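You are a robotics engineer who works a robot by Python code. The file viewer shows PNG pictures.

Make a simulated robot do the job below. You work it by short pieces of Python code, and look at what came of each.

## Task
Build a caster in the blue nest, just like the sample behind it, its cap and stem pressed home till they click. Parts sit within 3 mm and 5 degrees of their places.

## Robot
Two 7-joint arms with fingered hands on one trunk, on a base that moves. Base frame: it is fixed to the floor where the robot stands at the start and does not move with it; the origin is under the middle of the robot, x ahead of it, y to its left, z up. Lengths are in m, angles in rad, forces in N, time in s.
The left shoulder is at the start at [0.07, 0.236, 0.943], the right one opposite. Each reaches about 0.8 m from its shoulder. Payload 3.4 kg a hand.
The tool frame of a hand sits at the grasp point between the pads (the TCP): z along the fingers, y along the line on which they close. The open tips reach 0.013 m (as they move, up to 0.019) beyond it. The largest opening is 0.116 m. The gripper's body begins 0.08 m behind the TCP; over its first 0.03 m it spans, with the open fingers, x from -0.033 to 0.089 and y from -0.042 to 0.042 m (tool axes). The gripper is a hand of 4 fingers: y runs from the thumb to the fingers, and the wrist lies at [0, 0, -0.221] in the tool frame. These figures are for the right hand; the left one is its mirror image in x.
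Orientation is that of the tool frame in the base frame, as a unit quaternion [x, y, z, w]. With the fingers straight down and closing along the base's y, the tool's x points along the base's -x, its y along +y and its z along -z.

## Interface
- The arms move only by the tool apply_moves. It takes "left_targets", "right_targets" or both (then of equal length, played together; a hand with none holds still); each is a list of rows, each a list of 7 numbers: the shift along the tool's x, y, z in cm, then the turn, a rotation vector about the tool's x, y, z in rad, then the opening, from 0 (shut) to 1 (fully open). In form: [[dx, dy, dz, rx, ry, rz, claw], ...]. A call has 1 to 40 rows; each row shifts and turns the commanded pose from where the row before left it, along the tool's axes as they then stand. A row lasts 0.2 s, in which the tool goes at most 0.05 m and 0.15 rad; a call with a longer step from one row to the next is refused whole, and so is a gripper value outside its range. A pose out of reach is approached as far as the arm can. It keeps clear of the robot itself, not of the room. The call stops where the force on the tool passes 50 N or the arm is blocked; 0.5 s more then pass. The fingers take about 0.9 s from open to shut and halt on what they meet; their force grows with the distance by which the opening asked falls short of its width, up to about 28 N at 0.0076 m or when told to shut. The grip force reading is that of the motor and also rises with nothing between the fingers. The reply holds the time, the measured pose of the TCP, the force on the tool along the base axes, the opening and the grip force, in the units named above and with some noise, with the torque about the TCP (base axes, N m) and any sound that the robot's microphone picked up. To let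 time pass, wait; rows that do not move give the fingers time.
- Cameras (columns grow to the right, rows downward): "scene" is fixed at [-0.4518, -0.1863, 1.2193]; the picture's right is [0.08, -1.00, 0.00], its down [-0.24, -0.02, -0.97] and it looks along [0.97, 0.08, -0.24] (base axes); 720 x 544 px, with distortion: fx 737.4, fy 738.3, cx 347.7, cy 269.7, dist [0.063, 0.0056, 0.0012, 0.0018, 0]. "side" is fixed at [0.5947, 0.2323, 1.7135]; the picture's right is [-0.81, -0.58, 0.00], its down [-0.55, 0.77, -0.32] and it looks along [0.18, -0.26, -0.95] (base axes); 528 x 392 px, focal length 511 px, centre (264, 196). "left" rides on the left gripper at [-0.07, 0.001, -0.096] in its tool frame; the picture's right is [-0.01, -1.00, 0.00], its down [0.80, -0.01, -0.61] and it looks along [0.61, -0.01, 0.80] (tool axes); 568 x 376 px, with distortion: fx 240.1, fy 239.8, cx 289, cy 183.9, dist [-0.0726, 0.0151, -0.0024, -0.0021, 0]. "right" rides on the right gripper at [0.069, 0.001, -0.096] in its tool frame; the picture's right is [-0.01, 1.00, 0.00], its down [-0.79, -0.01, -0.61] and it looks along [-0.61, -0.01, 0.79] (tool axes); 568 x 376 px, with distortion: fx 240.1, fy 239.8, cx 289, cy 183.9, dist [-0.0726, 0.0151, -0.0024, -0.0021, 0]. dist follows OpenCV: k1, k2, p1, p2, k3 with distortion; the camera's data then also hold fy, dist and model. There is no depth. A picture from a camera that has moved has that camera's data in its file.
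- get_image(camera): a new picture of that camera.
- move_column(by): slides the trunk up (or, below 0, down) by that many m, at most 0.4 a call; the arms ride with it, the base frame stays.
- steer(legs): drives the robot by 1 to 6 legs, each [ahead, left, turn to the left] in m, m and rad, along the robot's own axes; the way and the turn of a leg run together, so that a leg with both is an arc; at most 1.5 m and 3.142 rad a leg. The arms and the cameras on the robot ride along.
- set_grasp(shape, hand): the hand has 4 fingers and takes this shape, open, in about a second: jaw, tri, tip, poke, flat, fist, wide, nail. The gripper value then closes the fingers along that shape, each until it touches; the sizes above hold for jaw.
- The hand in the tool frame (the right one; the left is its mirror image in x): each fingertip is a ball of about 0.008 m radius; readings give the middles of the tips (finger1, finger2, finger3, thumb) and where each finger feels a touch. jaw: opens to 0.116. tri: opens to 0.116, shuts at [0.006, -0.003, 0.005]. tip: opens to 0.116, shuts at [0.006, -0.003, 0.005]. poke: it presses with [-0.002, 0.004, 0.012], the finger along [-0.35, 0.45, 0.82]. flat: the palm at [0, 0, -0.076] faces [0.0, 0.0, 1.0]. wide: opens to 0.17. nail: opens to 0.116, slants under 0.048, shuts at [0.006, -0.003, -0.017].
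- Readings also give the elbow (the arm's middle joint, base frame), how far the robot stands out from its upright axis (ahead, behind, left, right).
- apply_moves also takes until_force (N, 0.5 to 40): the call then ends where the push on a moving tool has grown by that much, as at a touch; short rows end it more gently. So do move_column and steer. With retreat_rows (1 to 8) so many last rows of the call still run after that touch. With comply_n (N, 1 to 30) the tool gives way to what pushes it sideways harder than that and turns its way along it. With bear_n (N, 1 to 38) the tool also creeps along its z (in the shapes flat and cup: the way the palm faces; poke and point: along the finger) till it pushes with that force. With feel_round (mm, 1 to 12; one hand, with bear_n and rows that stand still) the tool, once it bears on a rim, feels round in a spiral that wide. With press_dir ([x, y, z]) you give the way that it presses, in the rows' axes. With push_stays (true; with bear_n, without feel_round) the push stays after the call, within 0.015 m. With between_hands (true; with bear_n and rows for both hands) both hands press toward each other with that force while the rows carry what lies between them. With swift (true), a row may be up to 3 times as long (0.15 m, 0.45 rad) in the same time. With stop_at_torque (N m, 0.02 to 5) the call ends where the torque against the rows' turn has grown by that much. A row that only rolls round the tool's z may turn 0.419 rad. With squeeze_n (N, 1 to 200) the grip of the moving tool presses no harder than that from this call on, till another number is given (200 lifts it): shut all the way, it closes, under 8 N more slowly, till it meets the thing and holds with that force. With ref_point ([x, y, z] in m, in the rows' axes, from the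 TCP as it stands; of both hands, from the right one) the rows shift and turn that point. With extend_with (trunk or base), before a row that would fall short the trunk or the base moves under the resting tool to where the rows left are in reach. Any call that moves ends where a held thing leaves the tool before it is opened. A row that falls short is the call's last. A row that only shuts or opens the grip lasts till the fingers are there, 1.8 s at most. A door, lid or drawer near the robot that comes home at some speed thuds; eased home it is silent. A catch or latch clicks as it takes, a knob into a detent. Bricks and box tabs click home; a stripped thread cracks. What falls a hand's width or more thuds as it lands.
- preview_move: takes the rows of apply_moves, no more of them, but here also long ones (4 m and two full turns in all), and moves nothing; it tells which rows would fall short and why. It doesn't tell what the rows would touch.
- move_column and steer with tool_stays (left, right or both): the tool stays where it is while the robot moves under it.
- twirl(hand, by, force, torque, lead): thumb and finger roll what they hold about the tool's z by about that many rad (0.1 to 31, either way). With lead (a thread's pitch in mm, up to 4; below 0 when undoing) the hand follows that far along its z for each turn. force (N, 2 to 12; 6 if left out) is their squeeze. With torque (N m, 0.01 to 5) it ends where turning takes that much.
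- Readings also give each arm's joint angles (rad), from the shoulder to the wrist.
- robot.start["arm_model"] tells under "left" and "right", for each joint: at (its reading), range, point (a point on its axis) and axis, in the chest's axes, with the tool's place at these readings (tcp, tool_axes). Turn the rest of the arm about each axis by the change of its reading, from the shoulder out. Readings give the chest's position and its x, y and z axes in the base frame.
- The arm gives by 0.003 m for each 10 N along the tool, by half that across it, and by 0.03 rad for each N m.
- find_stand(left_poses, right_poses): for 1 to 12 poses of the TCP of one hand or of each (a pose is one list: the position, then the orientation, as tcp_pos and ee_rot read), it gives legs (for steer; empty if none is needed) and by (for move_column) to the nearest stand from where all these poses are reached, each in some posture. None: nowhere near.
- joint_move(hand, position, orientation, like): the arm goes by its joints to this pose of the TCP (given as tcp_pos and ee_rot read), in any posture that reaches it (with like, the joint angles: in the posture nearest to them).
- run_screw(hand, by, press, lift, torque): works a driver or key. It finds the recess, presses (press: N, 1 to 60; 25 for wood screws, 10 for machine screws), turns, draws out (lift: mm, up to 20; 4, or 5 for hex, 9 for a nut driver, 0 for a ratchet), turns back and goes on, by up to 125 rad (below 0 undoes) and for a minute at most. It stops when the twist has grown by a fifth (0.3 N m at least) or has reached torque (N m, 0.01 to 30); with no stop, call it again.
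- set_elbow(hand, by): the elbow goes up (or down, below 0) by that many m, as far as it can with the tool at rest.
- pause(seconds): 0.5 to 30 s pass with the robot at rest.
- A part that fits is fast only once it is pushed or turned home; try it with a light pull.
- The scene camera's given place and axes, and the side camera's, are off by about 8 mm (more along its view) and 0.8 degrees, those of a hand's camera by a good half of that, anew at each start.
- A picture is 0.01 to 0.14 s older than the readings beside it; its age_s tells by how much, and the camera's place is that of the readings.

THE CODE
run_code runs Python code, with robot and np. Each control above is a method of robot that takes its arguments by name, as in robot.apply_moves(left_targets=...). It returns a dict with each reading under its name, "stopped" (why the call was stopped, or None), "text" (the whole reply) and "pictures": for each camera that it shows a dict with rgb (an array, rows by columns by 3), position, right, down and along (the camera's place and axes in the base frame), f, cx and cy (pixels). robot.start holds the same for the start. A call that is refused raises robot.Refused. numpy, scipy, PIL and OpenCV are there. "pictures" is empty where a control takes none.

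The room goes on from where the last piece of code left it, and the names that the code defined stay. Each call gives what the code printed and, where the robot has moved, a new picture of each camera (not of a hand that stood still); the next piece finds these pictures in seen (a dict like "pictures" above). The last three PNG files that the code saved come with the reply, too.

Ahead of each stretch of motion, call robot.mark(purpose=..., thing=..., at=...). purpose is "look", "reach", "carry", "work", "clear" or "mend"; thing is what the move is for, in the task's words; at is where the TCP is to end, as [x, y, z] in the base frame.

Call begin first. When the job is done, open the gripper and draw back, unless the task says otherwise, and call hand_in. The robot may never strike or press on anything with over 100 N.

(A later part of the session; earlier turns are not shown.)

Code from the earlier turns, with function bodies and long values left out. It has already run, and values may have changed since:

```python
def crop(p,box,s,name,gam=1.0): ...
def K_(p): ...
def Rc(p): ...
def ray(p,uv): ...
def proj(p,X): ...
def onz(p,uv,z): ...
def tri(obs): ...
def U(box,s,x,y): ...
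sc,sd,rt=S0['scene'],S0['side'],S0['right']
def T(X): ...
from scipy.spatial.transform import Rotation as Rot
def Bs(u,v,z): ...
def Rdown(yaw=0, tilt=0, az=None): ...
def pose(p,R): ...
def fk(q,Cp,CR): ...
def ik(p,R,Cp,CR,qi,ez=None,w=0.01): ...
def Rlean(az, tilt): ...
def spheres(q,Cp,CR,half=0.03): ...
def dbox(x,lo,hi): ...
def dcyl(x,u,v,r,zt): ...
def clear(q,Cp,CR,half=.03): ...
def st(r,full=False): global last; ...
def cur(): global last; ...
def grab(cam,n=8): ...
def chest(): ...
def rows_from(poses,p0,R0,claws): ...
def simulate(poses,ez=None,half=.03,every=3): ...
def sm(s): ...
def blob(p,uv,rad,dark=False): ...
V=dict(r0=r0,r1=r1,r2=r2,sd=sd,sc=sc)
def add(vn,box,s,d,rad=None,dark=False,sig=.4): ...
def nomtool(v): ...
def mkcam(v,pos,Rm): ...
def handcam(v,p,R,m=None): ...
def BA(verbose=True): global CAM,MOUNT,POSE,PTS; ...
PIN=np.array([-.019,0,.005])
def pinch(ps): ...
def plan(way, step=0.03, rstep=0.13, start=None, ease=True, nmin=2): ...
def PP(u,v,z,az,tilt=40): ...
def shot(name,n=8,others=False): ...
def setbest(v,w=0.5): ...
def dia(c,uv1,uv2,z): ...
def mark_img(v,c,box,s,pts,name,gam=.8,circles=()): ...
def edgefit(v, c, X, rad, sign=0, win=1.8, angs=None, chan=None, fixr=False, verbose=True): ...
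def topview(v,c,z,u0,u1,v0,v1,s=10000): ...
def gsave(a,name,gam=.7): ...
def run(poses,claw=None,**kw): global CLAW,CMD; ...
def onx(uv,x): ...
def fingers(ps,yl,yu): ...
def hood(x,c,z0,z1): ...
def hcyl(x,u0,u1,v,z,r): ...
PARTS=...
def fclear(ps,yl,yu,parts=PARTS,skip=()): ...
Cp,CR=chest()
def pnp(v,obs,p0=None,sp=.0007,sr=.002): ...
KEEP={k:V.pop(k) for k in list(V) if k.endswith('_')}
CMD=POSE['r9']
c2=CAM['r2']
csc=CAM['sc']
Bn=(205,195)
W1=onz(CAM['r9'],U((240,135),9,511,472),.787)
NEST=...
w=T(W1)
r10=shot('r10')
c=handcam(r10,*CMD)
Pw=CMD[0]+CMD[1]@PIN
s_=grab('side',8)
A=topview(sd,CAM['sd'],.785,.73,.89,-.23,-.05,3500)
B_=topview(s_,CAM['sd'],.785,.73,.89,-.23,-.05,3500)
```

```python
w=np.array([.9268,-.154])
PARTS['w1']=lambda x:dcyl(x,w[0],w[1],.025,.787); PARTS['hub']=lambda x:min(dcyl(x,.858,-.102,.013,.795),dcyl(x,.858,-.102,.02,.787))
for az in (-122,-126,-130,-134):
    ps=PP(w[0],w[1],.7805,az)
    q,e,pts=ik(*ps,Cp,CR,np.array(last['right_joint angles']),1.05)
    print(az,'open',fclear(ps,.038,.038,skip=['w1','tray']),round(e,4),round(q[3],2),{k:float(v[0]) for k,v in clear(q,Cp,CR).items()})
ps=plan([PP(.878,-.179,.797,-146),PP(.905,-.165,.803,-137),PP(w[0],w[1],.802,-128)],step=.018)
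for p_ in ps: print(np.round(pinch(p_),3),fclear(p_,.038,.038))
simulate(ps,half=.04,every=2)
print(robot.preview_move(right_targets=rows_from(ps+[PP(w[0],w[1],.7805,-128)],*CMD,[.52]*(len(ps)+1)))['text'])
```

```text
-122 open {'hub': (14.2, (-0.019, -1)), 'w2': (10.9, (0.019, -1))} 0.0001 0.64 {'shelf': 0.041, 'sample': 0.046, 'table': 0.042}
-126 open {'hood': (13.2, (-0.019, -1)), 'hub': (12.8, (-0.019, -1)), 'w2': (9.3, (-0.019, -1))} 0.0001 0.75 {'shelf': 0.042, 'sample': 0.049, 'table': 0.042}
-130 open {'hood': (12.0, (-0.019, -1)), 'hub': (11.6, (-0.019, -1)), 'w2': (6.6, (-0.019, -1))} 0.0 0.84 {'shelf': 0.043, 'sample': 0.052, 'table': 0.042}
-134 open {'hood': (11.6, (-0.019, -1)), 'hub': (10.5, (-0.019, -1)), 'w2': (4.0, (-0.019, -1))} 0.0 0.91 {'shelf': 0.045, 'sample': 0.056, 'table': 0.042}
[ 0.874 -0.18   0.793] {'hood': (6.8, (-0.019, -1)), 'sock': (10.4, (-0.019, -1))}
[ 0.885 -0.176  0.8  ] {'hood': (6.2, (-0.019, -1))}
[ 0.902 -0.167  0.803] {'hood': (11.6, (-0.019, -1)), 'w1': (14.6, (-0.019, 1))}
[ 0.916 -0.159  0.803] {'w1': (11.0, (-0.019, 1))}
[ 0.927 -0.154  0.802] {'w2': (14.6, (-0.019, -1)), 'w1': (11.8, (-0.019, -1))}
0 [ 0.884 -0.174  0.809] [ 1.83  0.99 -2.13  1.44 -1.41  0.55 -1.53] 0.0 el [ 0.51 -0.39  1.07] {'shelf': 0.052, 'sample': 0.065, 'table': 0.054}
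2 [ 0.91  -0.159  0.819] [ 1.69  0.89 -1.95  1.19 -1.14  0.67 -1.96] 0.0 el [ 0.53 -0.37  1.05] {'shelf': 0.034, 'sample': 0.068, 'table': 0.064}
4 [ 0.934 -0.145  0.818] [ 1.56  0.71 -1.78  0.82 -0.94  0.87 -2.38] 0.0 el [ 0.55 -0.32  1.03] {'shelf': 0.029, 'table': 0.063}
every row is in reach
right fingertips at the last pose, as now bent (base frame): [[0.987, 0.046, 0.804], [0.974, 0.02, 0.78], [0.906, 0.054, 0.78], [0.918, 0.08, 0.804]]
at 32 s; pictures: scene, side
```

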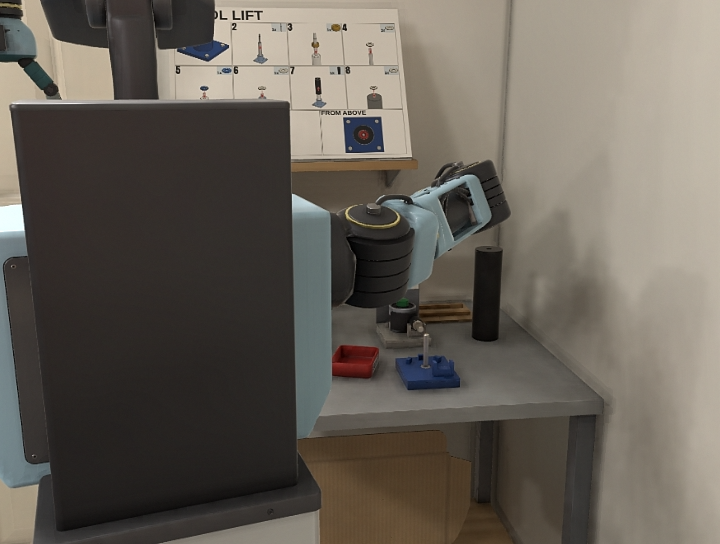

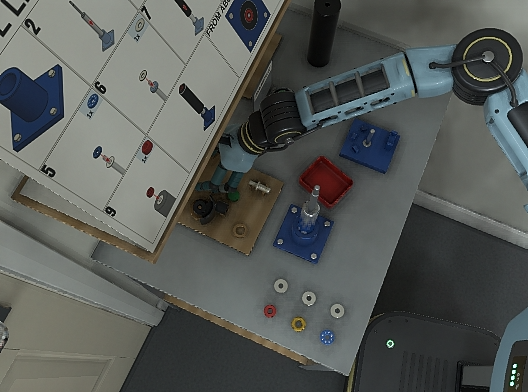

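```python
robot.mark(purpose='mend',thing='first wheel',at=[float(x) for x in PP(w[0],w[1],.7805,-128)[0]])
r=run(ps)
def look(name):
    v=shot(name); KEEP[name]=V.pop(name); return v
def rebase(w=.5):
    global CMD
    p,R=cur(); CMD=(CMD[0]*(1-w)+p*w,Rot.from_matrix([CMD[1],R]).mean([1-w,w]).as_matrix())
rebase()
r11=look('r11'); c=handcam(r11,*CMD); Pw=CMD[0]+CMD[1]@PIN; X=np.array([Pw[0],Pw[1],.787])
mark_img(r11,c,(205,125,385,265),7,[X],'a.png',.6,circles=[(X,.0045),(X,.0118),(X-[0,0,.002],.025)])
```

```text
t 33.8 stopped None tcpT [ 0.9354 -0.1443  0.8174] F [0.0, -0.4, -0.1] M [0.03, 0.0, 0.01] w 0.0612 0.1
 q [1.571, 0.724, -1.787, 0.848, -0.941, 0.857, -2.377] elbowT [ 0.551 -0.327  1.035] chest [0.179, 0.0379, 1.0409]
 pinch cmd [ 0.9268 -0.154   0.802 ] meas [ 0.9285 -0.1534  0.8014] rot err [-0.004  -0.0015  0.0033]
at 34 s; pictures: scene, right, side, a.png
```

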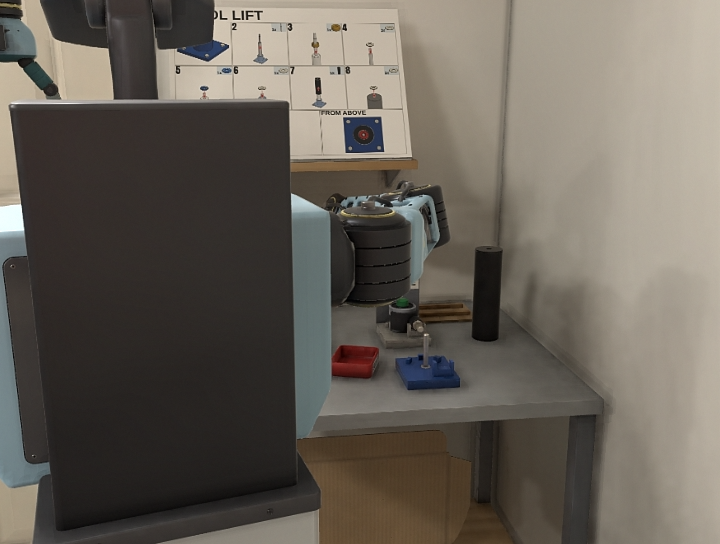

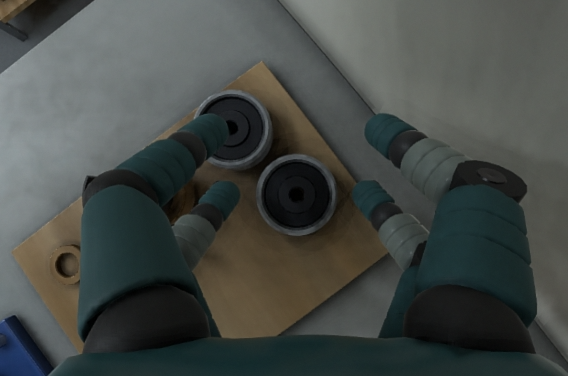

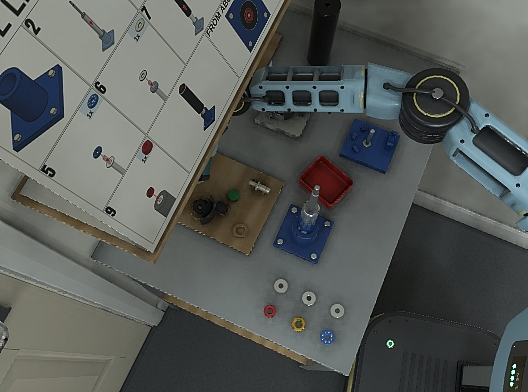

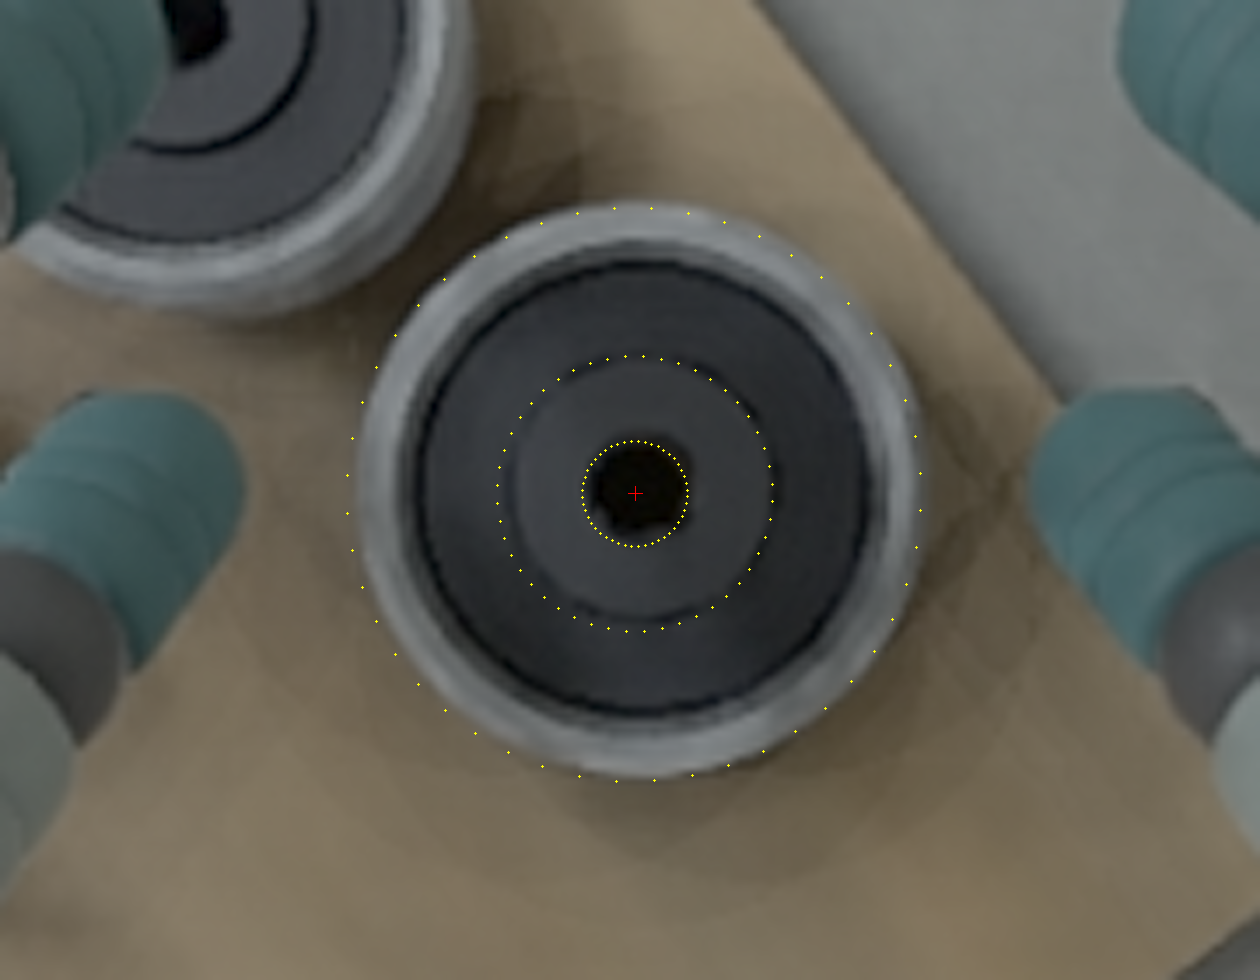

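```python
w=T(onz(c,U((205,125),7,643,488),.787)); print(w)
r=run(plan([PP(w[0],w[1],.7805,-128)],step=.009))
r12=look('r12'); c=handcam(r12,*CMD); Pw=CMD[0]+CMD[1]@PIN; X=np.array([Pw[0],Pw[1],.787])
mark_img(r12,c,(205,125,385,265),7,[X],'a.png',.6,circles=[(X,.0045),(X,.0118),(X-[0,0,.002],.025)])
```

```text
[ 0.9285 -0.1538  0.787 ]
t 35.9 stopped None tcpT [ 0.9361 -0.1452  0.7973] F [0.2, 0.4, -0.2] M [-0.02, -0.02, 0.03] w 0.0612 0.1
 q [1.522, 0.71, -1.773, 0.82, -0.932, 0.831, -2.41] elbowT [ 0.552 -0.324  1.022] chest [0.1791, 0.038, 1.0409]
 pinch cmd [ 0.9285 -0.1538  0.7805] meas [ 0.9291 -0.1542  0.7813] rot err [-0.0051 -0.0022  0.0011]
at 36 s; pictures: scene, right, side, a.png
```

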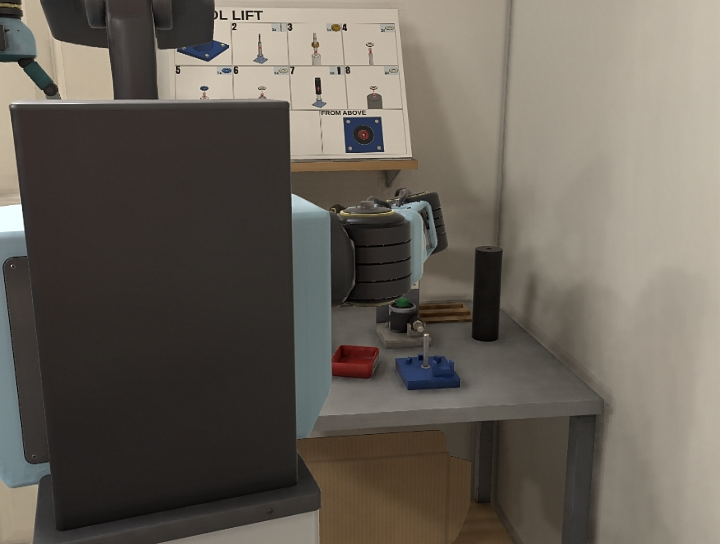

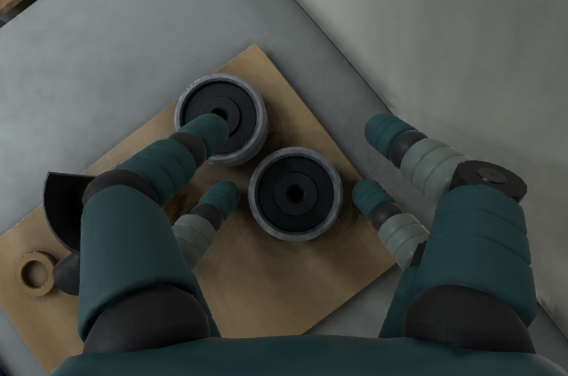

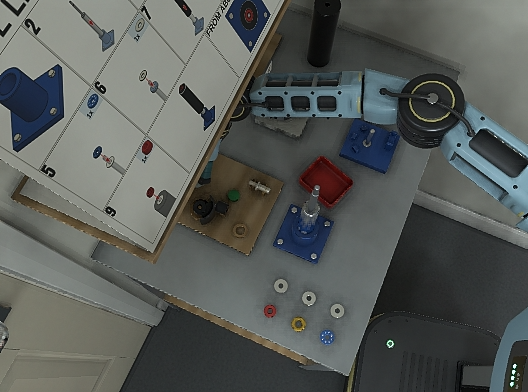

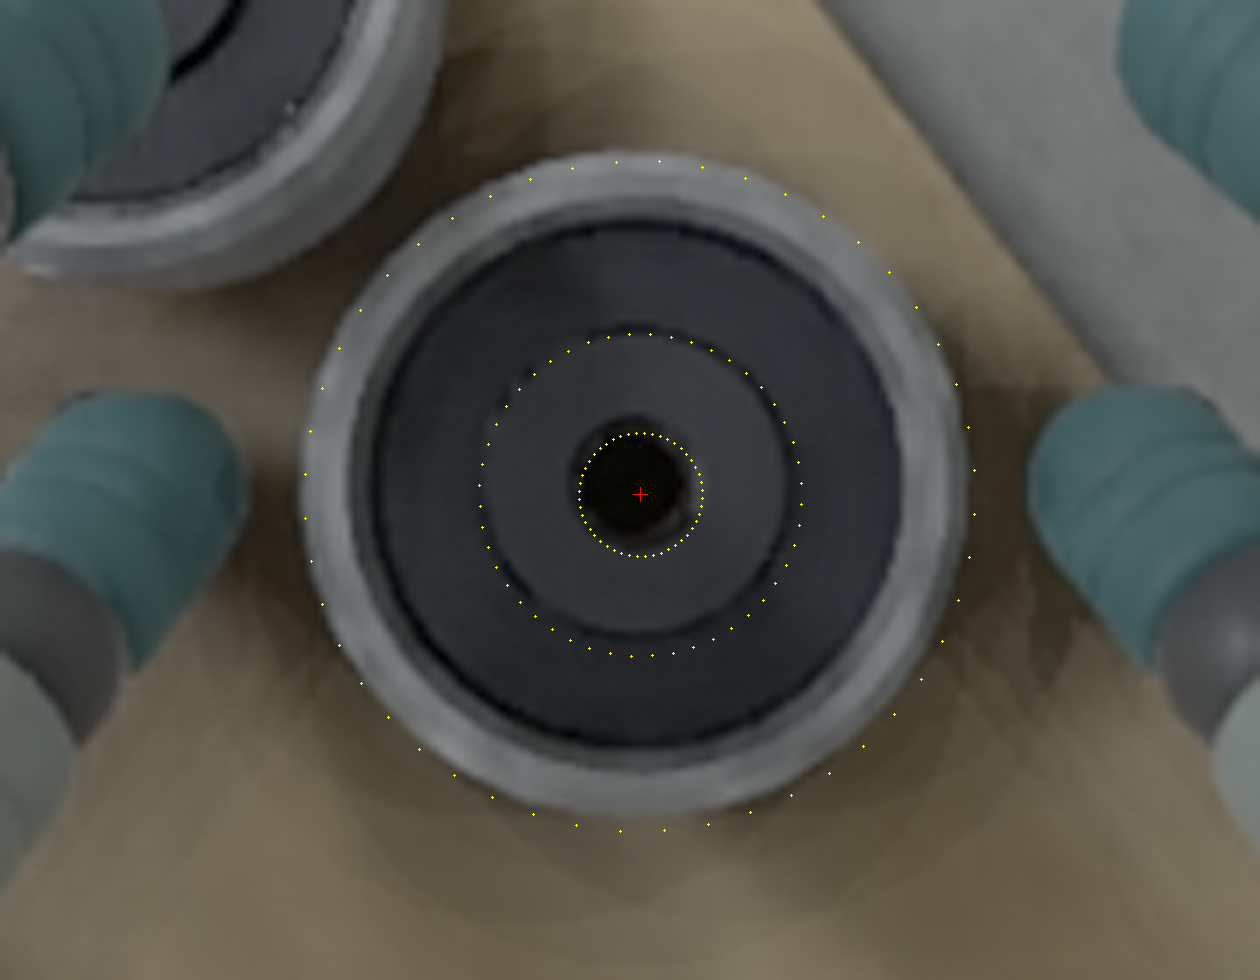

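```python
r=run([CMD],0.32,squeeze_n=7.5); print(r['right_fingertips'])
r13=look('r13'); c=handcam(r13,*CMD)
mark_img(r13,c,(205,125,385,265),7,[X],'a.png',.6,circles=[(X,.0045),(X,.0118),(X-[0,0,.002],.025)])
```

```text
t 37.4 stopped None tcpT [ 0.9358 -0.1452  0.7971] F [-0.2, -0.1, 1.3] M [-0.03, 0.01, -0.01] w 0.0385 0.0
 q [1.522, 0.712, -1.773, 0.822, -0.932, 0.831, -2.41] elbowT [ 0.552 -0.324  1.022] chest [0.179, 0.038, 1.041]
 pinch cmd [ 0.9285 -0.1538  0.7805] meas [ 0.9289 -0.1542  0.7811] rot err [-0.0011 -0.0027  0.0045]
  right_mean force [-0.36, 0.03, -0.12]
  right_touch [None, [-0.0195, 0.0243, 0.0047], [-0.018, -0.0237, 0.0054], None]
[[0.0192, 0.0264, 0.0041], [-0.0196, 0.0294, 0.0042], [-0.0188, -0.0295, 0.0046], [0.0194, -0.0269, 0.0044]]
at 37 s; pictures: scene, right, side, a.png
```

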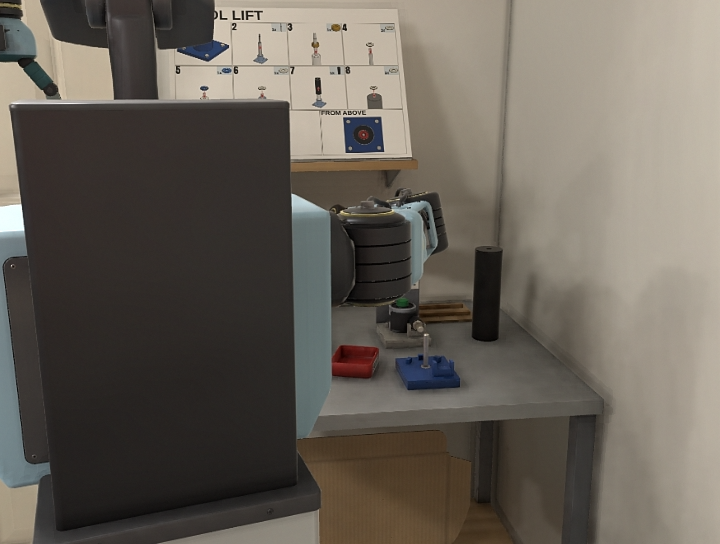

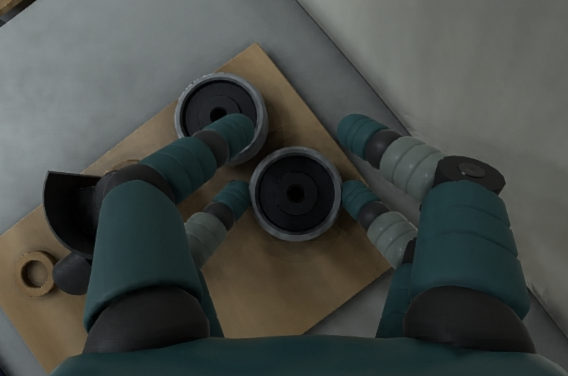

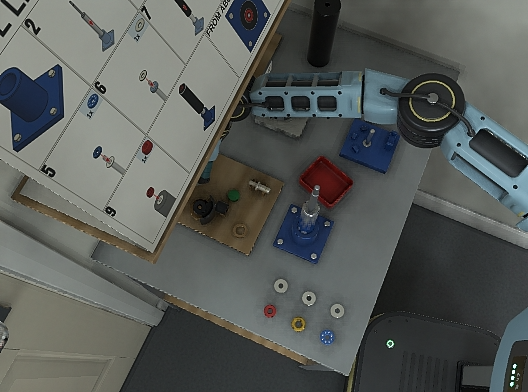

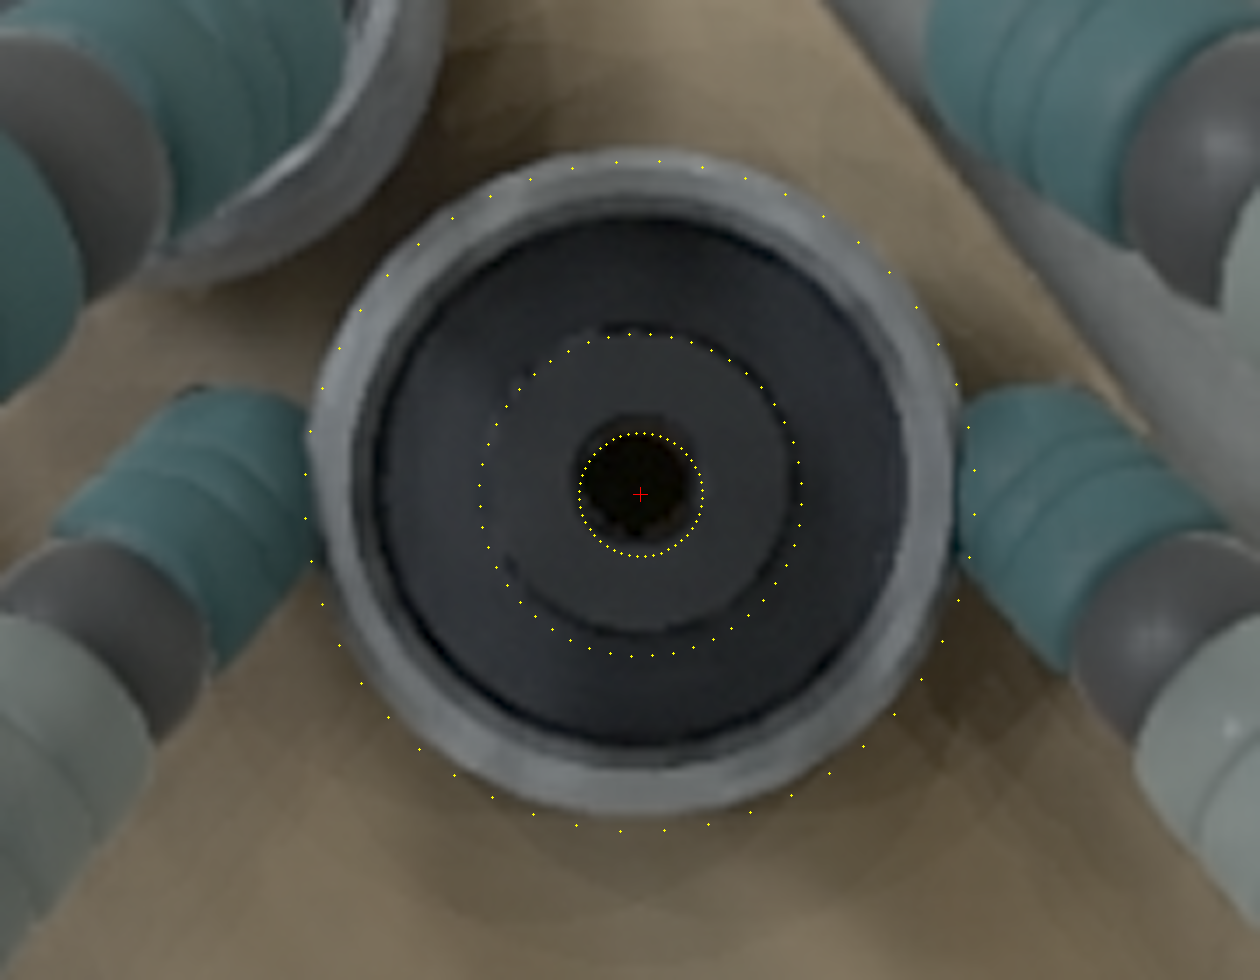

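```python
robot.mark(purpose='carry',thing='first wheel',at=[float(x) for x in PP(.618,-.362,.795,-122)[0]])
ps=plan([PP(w[0]-.001,w[1]-.002,.789,-128),PP(.895,-.185,.802,-128)],step=.014)
r=run(ps); print(r['right_fingertips'])
r14=look('r14'); c=handcam(r14,*CMD); Pw=CMD[0]+CMD[1]@PIN; X=Pw+[0,0,.0065]
mark_img(r14,c,(205,125,385,265),7,[X],'a.png',.6,circles=[(X,.0045),(X,.0118),(X-[0,0,.002],.025)])
```

```text
t 39.0 stopped None tcpT [ 0.9005 -0.1756  0.8176] F [0.3, -0.3, 0.3] M [0.01, 0.02, 0.02] w 0.0387 0.1
 q [1.62, 0.929, -1.841, 1.122, -0.986, 0.796, -2.318] elbowT [ 0.522 -0.377  1.043] chest [0.1804, 0.0371, 1.0422]
 pinch cmd [ 0.895 -0.185  0.802] meas [ 0.8936 -0.1846  0.8016] rot err [-0.0011 -0.0027  0.0045]
  right_touch [None, [-0.0191, 0.0235, 0.0043], [-0.0174, -0.0247, 0.005], None]
[[0.0192, 0.0264, 0.0041], [-0.0196, 0.0294, 0.0042], [-0.0188, -0.0295, 0.0046], [0.0194, -0.0269, 0.0044]]
at 39 s; pictures: scene, right, side, a.png
```

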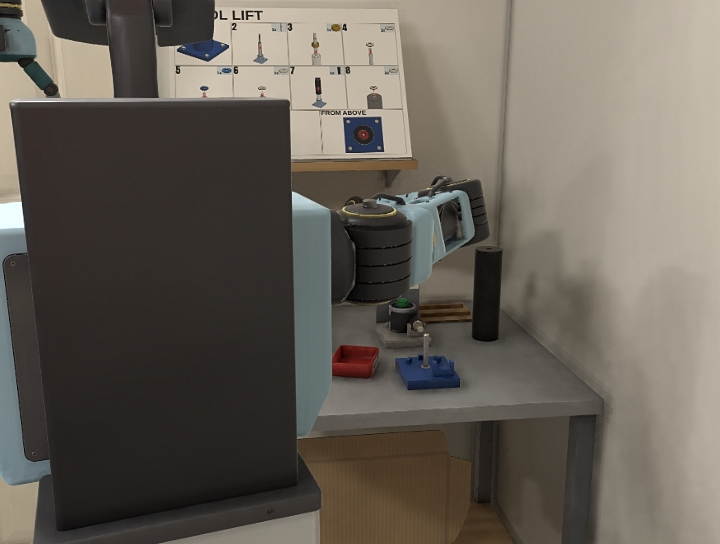

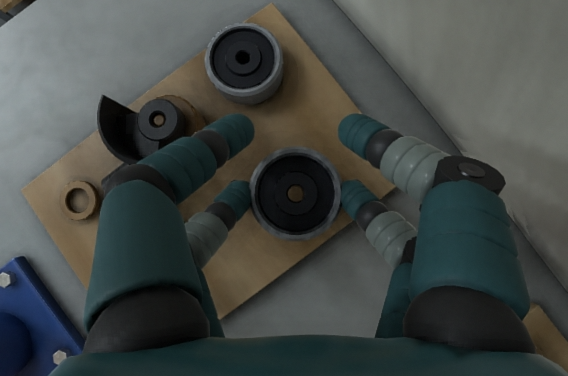

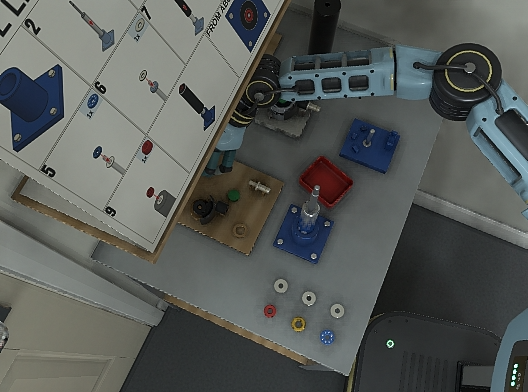

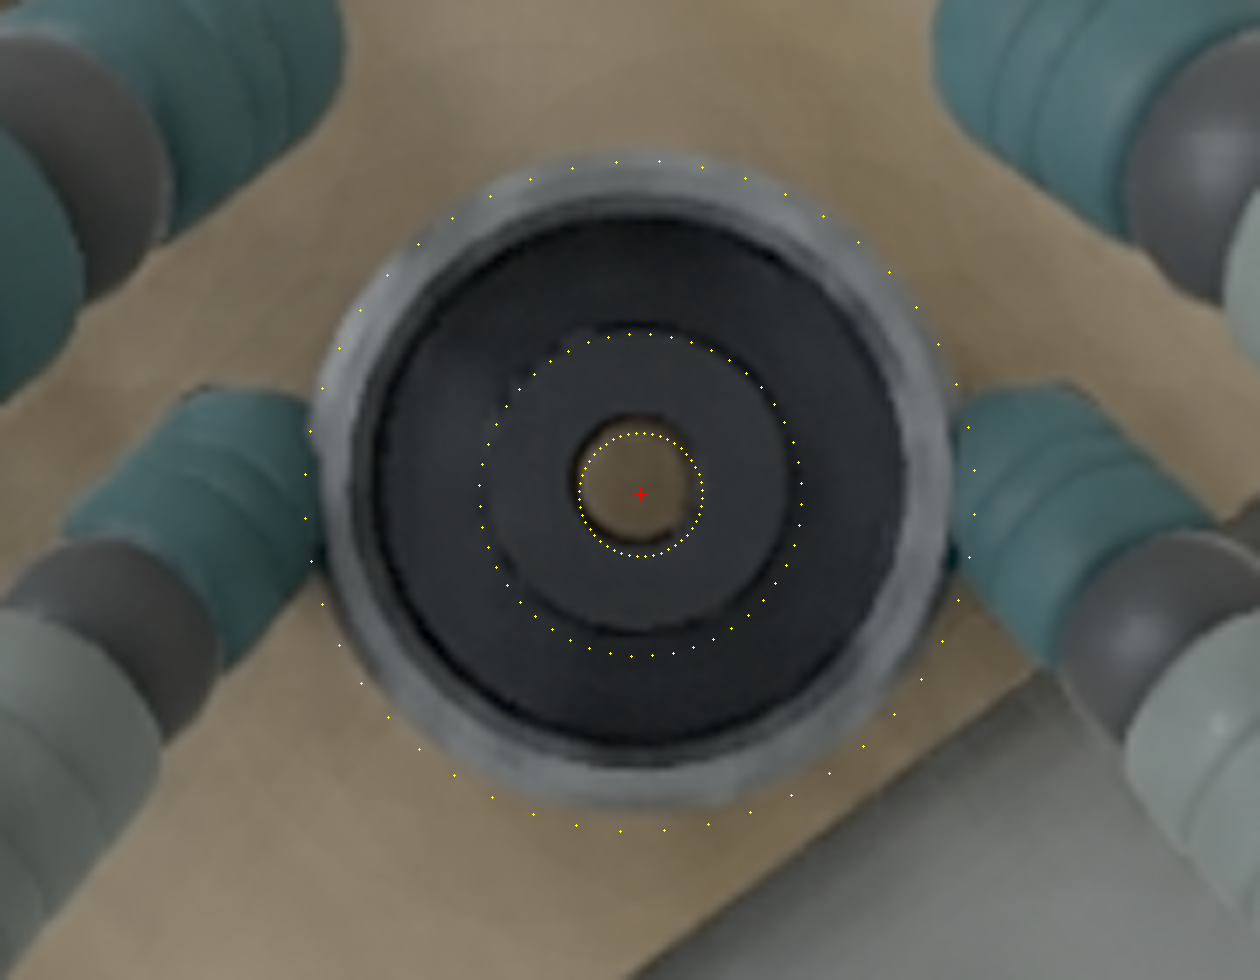

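```python
rebase(.3)
ps=plan([PP(.81,-.235,.828,-127),PP(.70,-.31,.860,-124),PP(.6175,-.363,.851,-122)],step=.03)
simulate(ps,half=.035,every=3)
r=run(ps); rebase(.3)
r15=look('r15'); c=handcam(r15,*CMD); Pw=CMD[0]+CMD[1]@PIN; X=Pw+[0,0,.0065]
mark_img(r15,c,(265,165,325,225),16,[],'a.png',.6)
gsave(topview(r15,c,.776,.555,.665,-.415,-.315,8000),'b.png')
```

```text
0 [ 0.889 -0.183  0.822] [ 1.64  0.98 -1.85  1.19 -1.    0.8  -2.3 ] 0.0 el [ 0.52 -0.39  1.05] {'shelf': 0.026, 'sample': 0.041, 'table': 0.067}
3 [ 0.832 -0.216  0.839] [ 1.73  1.24 -1.88  1.5  -1.11  0.82 -2.22] 0.0 el [ 0.46 -0.44  1.05] {'shelf': 0.04, 'sample': 0.028}
6 [ 0.763 -0.262  0.864] [ 1.81  1.55 -1.84  1.76 -1.16  0.95 -2.23] 0.0 el [ 0.39 -0.48  1.04] {'shelf': 0.068, 'wall': 0.069, 'sample': 0.046}
9 [ 0.694 -0.309  0.876] [ 1.84  1.83 -1.78  1.92 -1.15  1.11 -2.35] 0.0 el [ 0.32 -0.49  1.02] {'wall': 0.055, 'nest': 0.046}
12 [ 0.637 -0.345  0.87 ] [ 1.84  2.06 -1.75  2.   -1.12  1.22 -2.48] 0.0 el [ 0.26 -0.49  1.01] {'wall': 0.059, 'nest': 0.04}
13 [ 0.624 -0.353  0.867] [ 1.84  2.11 -1.75  2.01 -1.12  1.24 -2.52] 0.0 el [ 0.24 -0.48  1.01] {'wall': 0.062, 'nest': 0.04}
t 42.5 stopped None tcpT [ 0.6236 -0.3544  0.8676] F [0.7, -0.3, -0.2] M [-0.02, 0.02, -0.01] w 0.0378 0.1
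 q [1.859, 2.112, -1.74, 2.016, -1.122, 1.264, -2.51] elbowT [ 0.242 -0.483  1.001] chest [0.1794, 0.037, 1.0384]
 pinch cmd [ 0.6175 -0.363   0.851 ] meas [ 0.6176 -0.364   0.8516] rot err [-0.0006 -0.0027 -0.0033]
  right_touch [None, [-0.0186, 0.0243, 0.0048], [-0.018, -0.024, 0.0049], None]
at 42 s; pictures: scene, right, side, a.png, b.png
```

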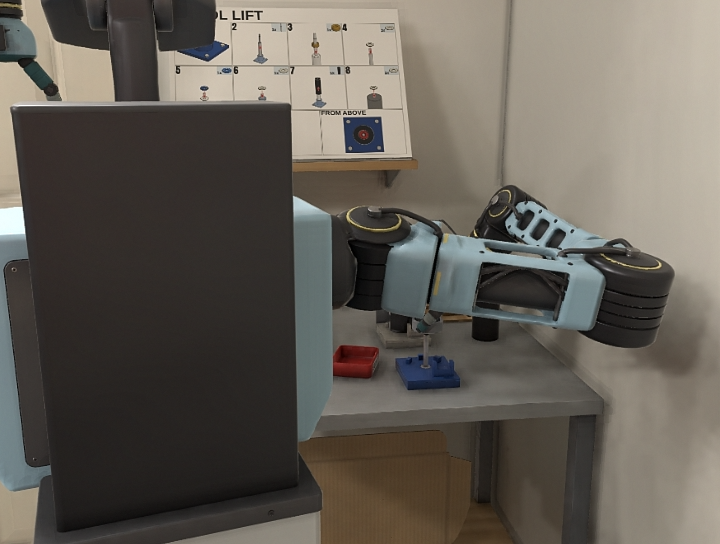

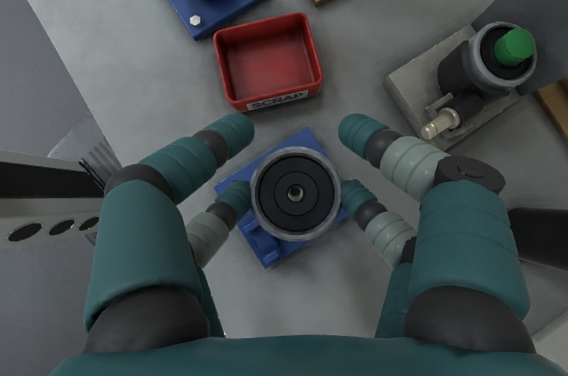

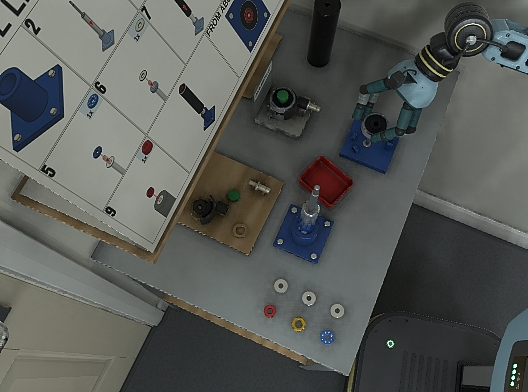

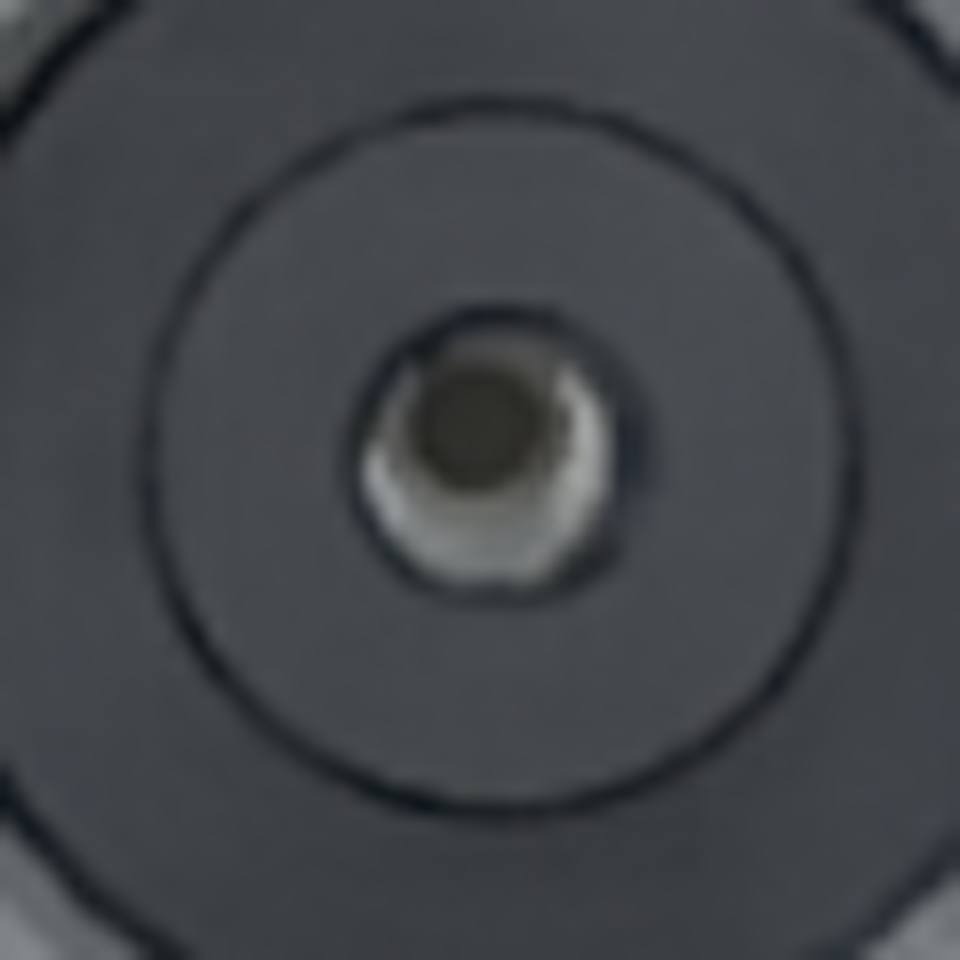

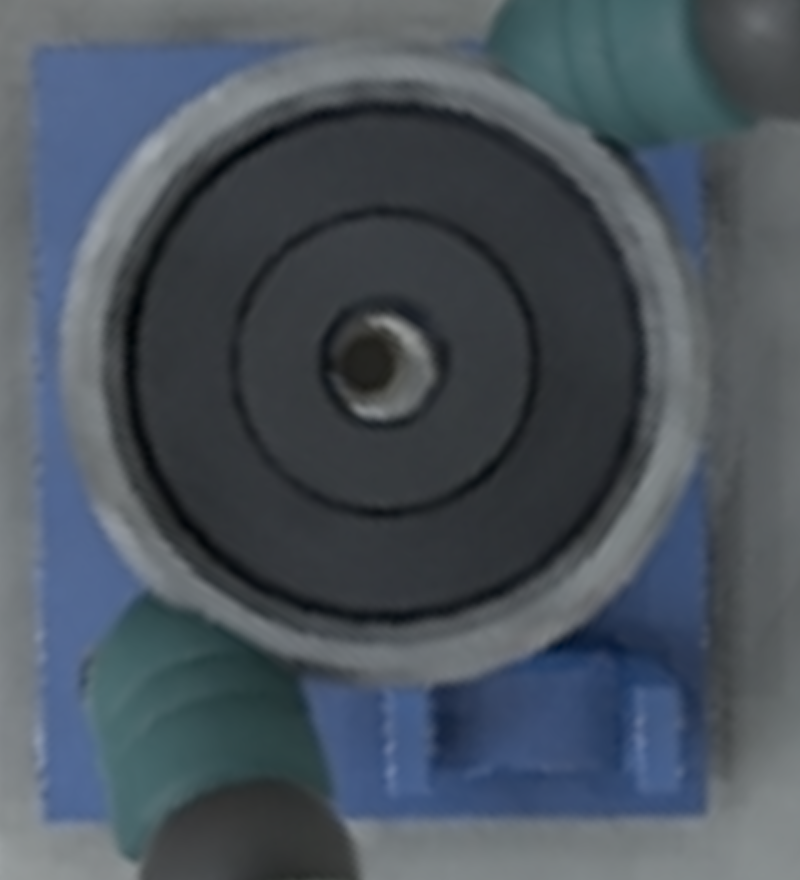

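```python
Bq=(265,165)
At=T(onz(c,U(Bq,16,480,425),.831)); Hb=T(onz(c,U(Bq,16,490,456),Pw[2]-.0135)); Ht=T(onz(c,U(Bq,16,500,458),Pw[2]+.0065))
print(At,Hb,Ht,T(Pw))
t_=T(Pw)[:2]+(At-(Hb*.7+Ht*.3))[:2]; print(t_)
zs=[.848,.845,.842,.839,.836,.832,.828]
r=run([PP(t_[0],t_[1],z,-122) for z in zs],until_force=2.0)
r16=look('r16'); c=handcam(r16,*CMD)
mark_img(r16,c,(235,135,355,255),8,[],'a.png',.6)
```

```text
[ 0.6186 -0.361   0.831 ] [ 0.6181 -0.3622  0.8377] [ 0.618  -0.3623  0.8577] [ 0.6175 -0.3633  0.8512]
[ 0.618  -0.3621]
t 44.5 stopped None tcpT [ 0.624  -0.3516  0.8442] F [-0.3, -0.5, -0.6] M [0.01, 0.03, -0.01] w 0.0377 0.1
 q [1.836, 2.112, -1.803, 2.018, -1.134, 1.194, -2.548] elbowT [ 0.242 -0.481  1.   ] chest [0.1793, 0.0369, 1.0384]
 pinch cmd [ 0.618  -0.3621  0.828 ] meas [ 0.618  -0.3612  0.8282] rot err [-0.0008 -0.0037 -0.0007]
  right_touch [None, [-0.0188, 0.024, 0.0044], [-0.0179, -0.024, 0.0047], None]
at 45 s; pictures: scene, right, side, a.png
```

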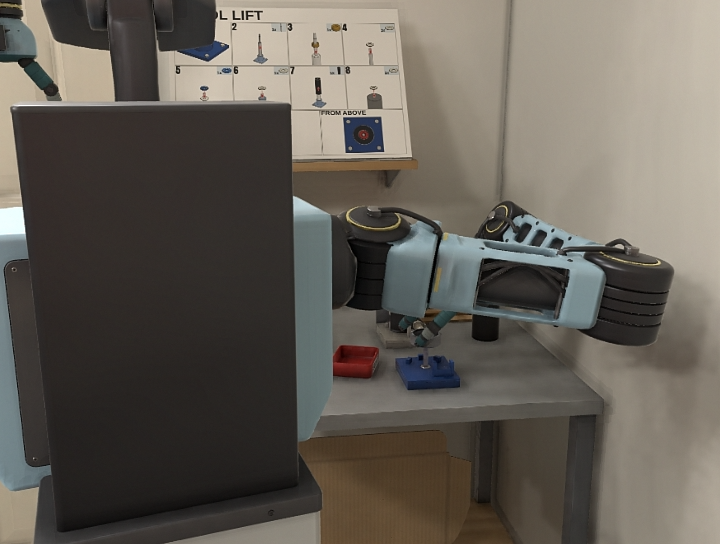

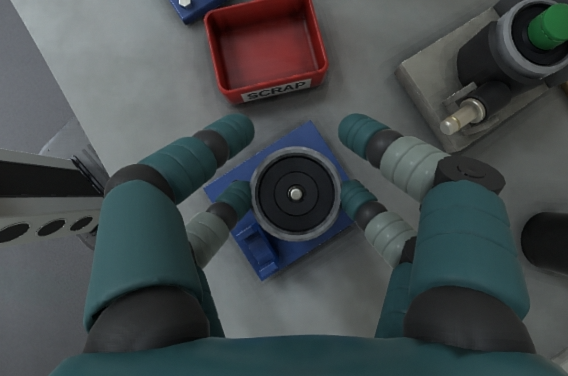

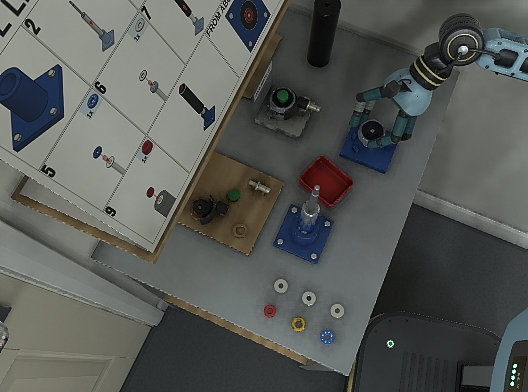

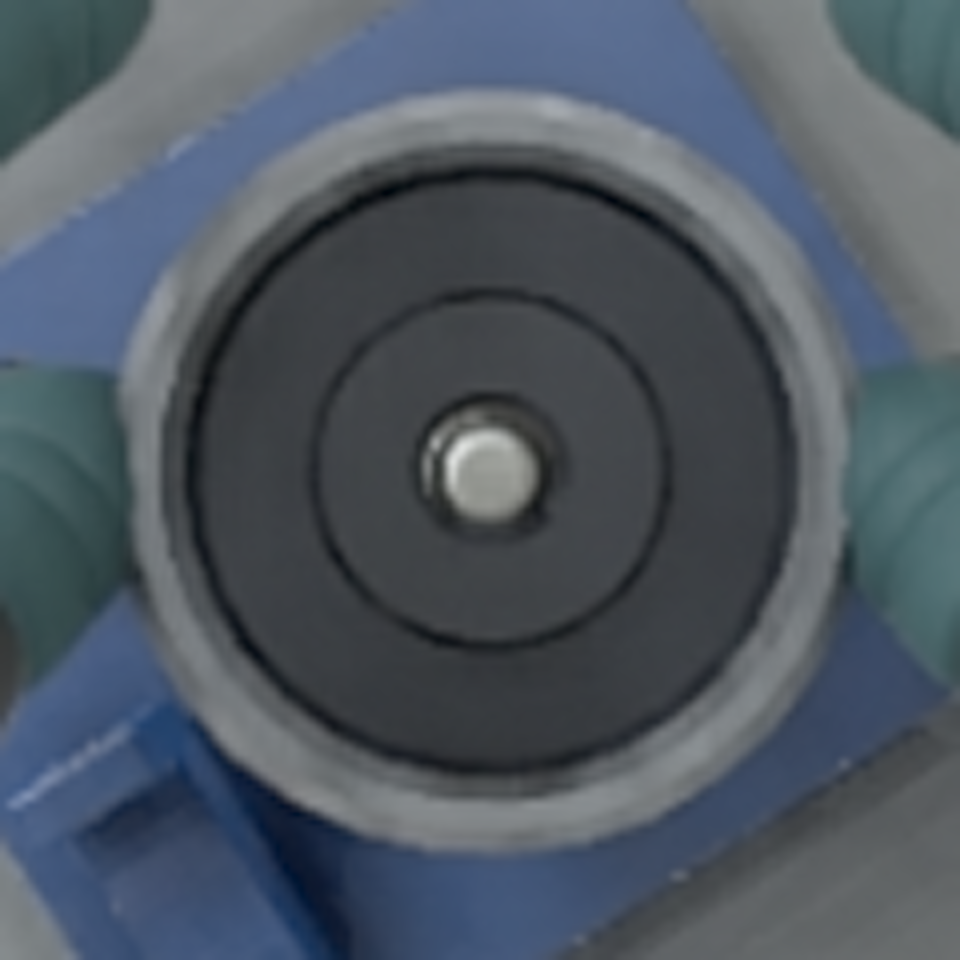

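```python
t_=t_+np.array([-.0001,-.0002])
zs=list(np.linspace(.823,.798,6))+[.795,.793,.791]
r=run([PP(t_[0],t_[1],z,-122) for z in zs],until_force=2.0)
r17=look('r17'); c=handcam(r17,*CMD)
mark_img(r17,c,(195,115,395,315),5,[],'a.png',.6)
s_=grab('scene',6); crop(s_,(385,310,475,400),10,'b.png',.7)
```

```text
t 47.0 stopped None tcpT [ 0.6245 -0.3525  0.8068] F [0.7, 0.0, -0.5] M [0.01, 0.0, 0.0] w 0.0377 0.1
 q [1.848, 2.112, -1.929, 1.993, -1.159, 1.112, -2.616] elbowT [ 0.241 -0.48   0.996] chest [0.1788, 0.0356, 1.0382]
 pinch cmd [ 0.6179 -0.3623  0.791 ] meas [ 0.6185 -0.3621  0.7907] rot err [0.0013 0.     0.0008]
  right_touch [None, [-0.0192, 0.0241, 0.0048], [-0.0177, -0.0239, 0.0045], None]
at 47 s; pictures: scene, right, side, a.png, b.png
```

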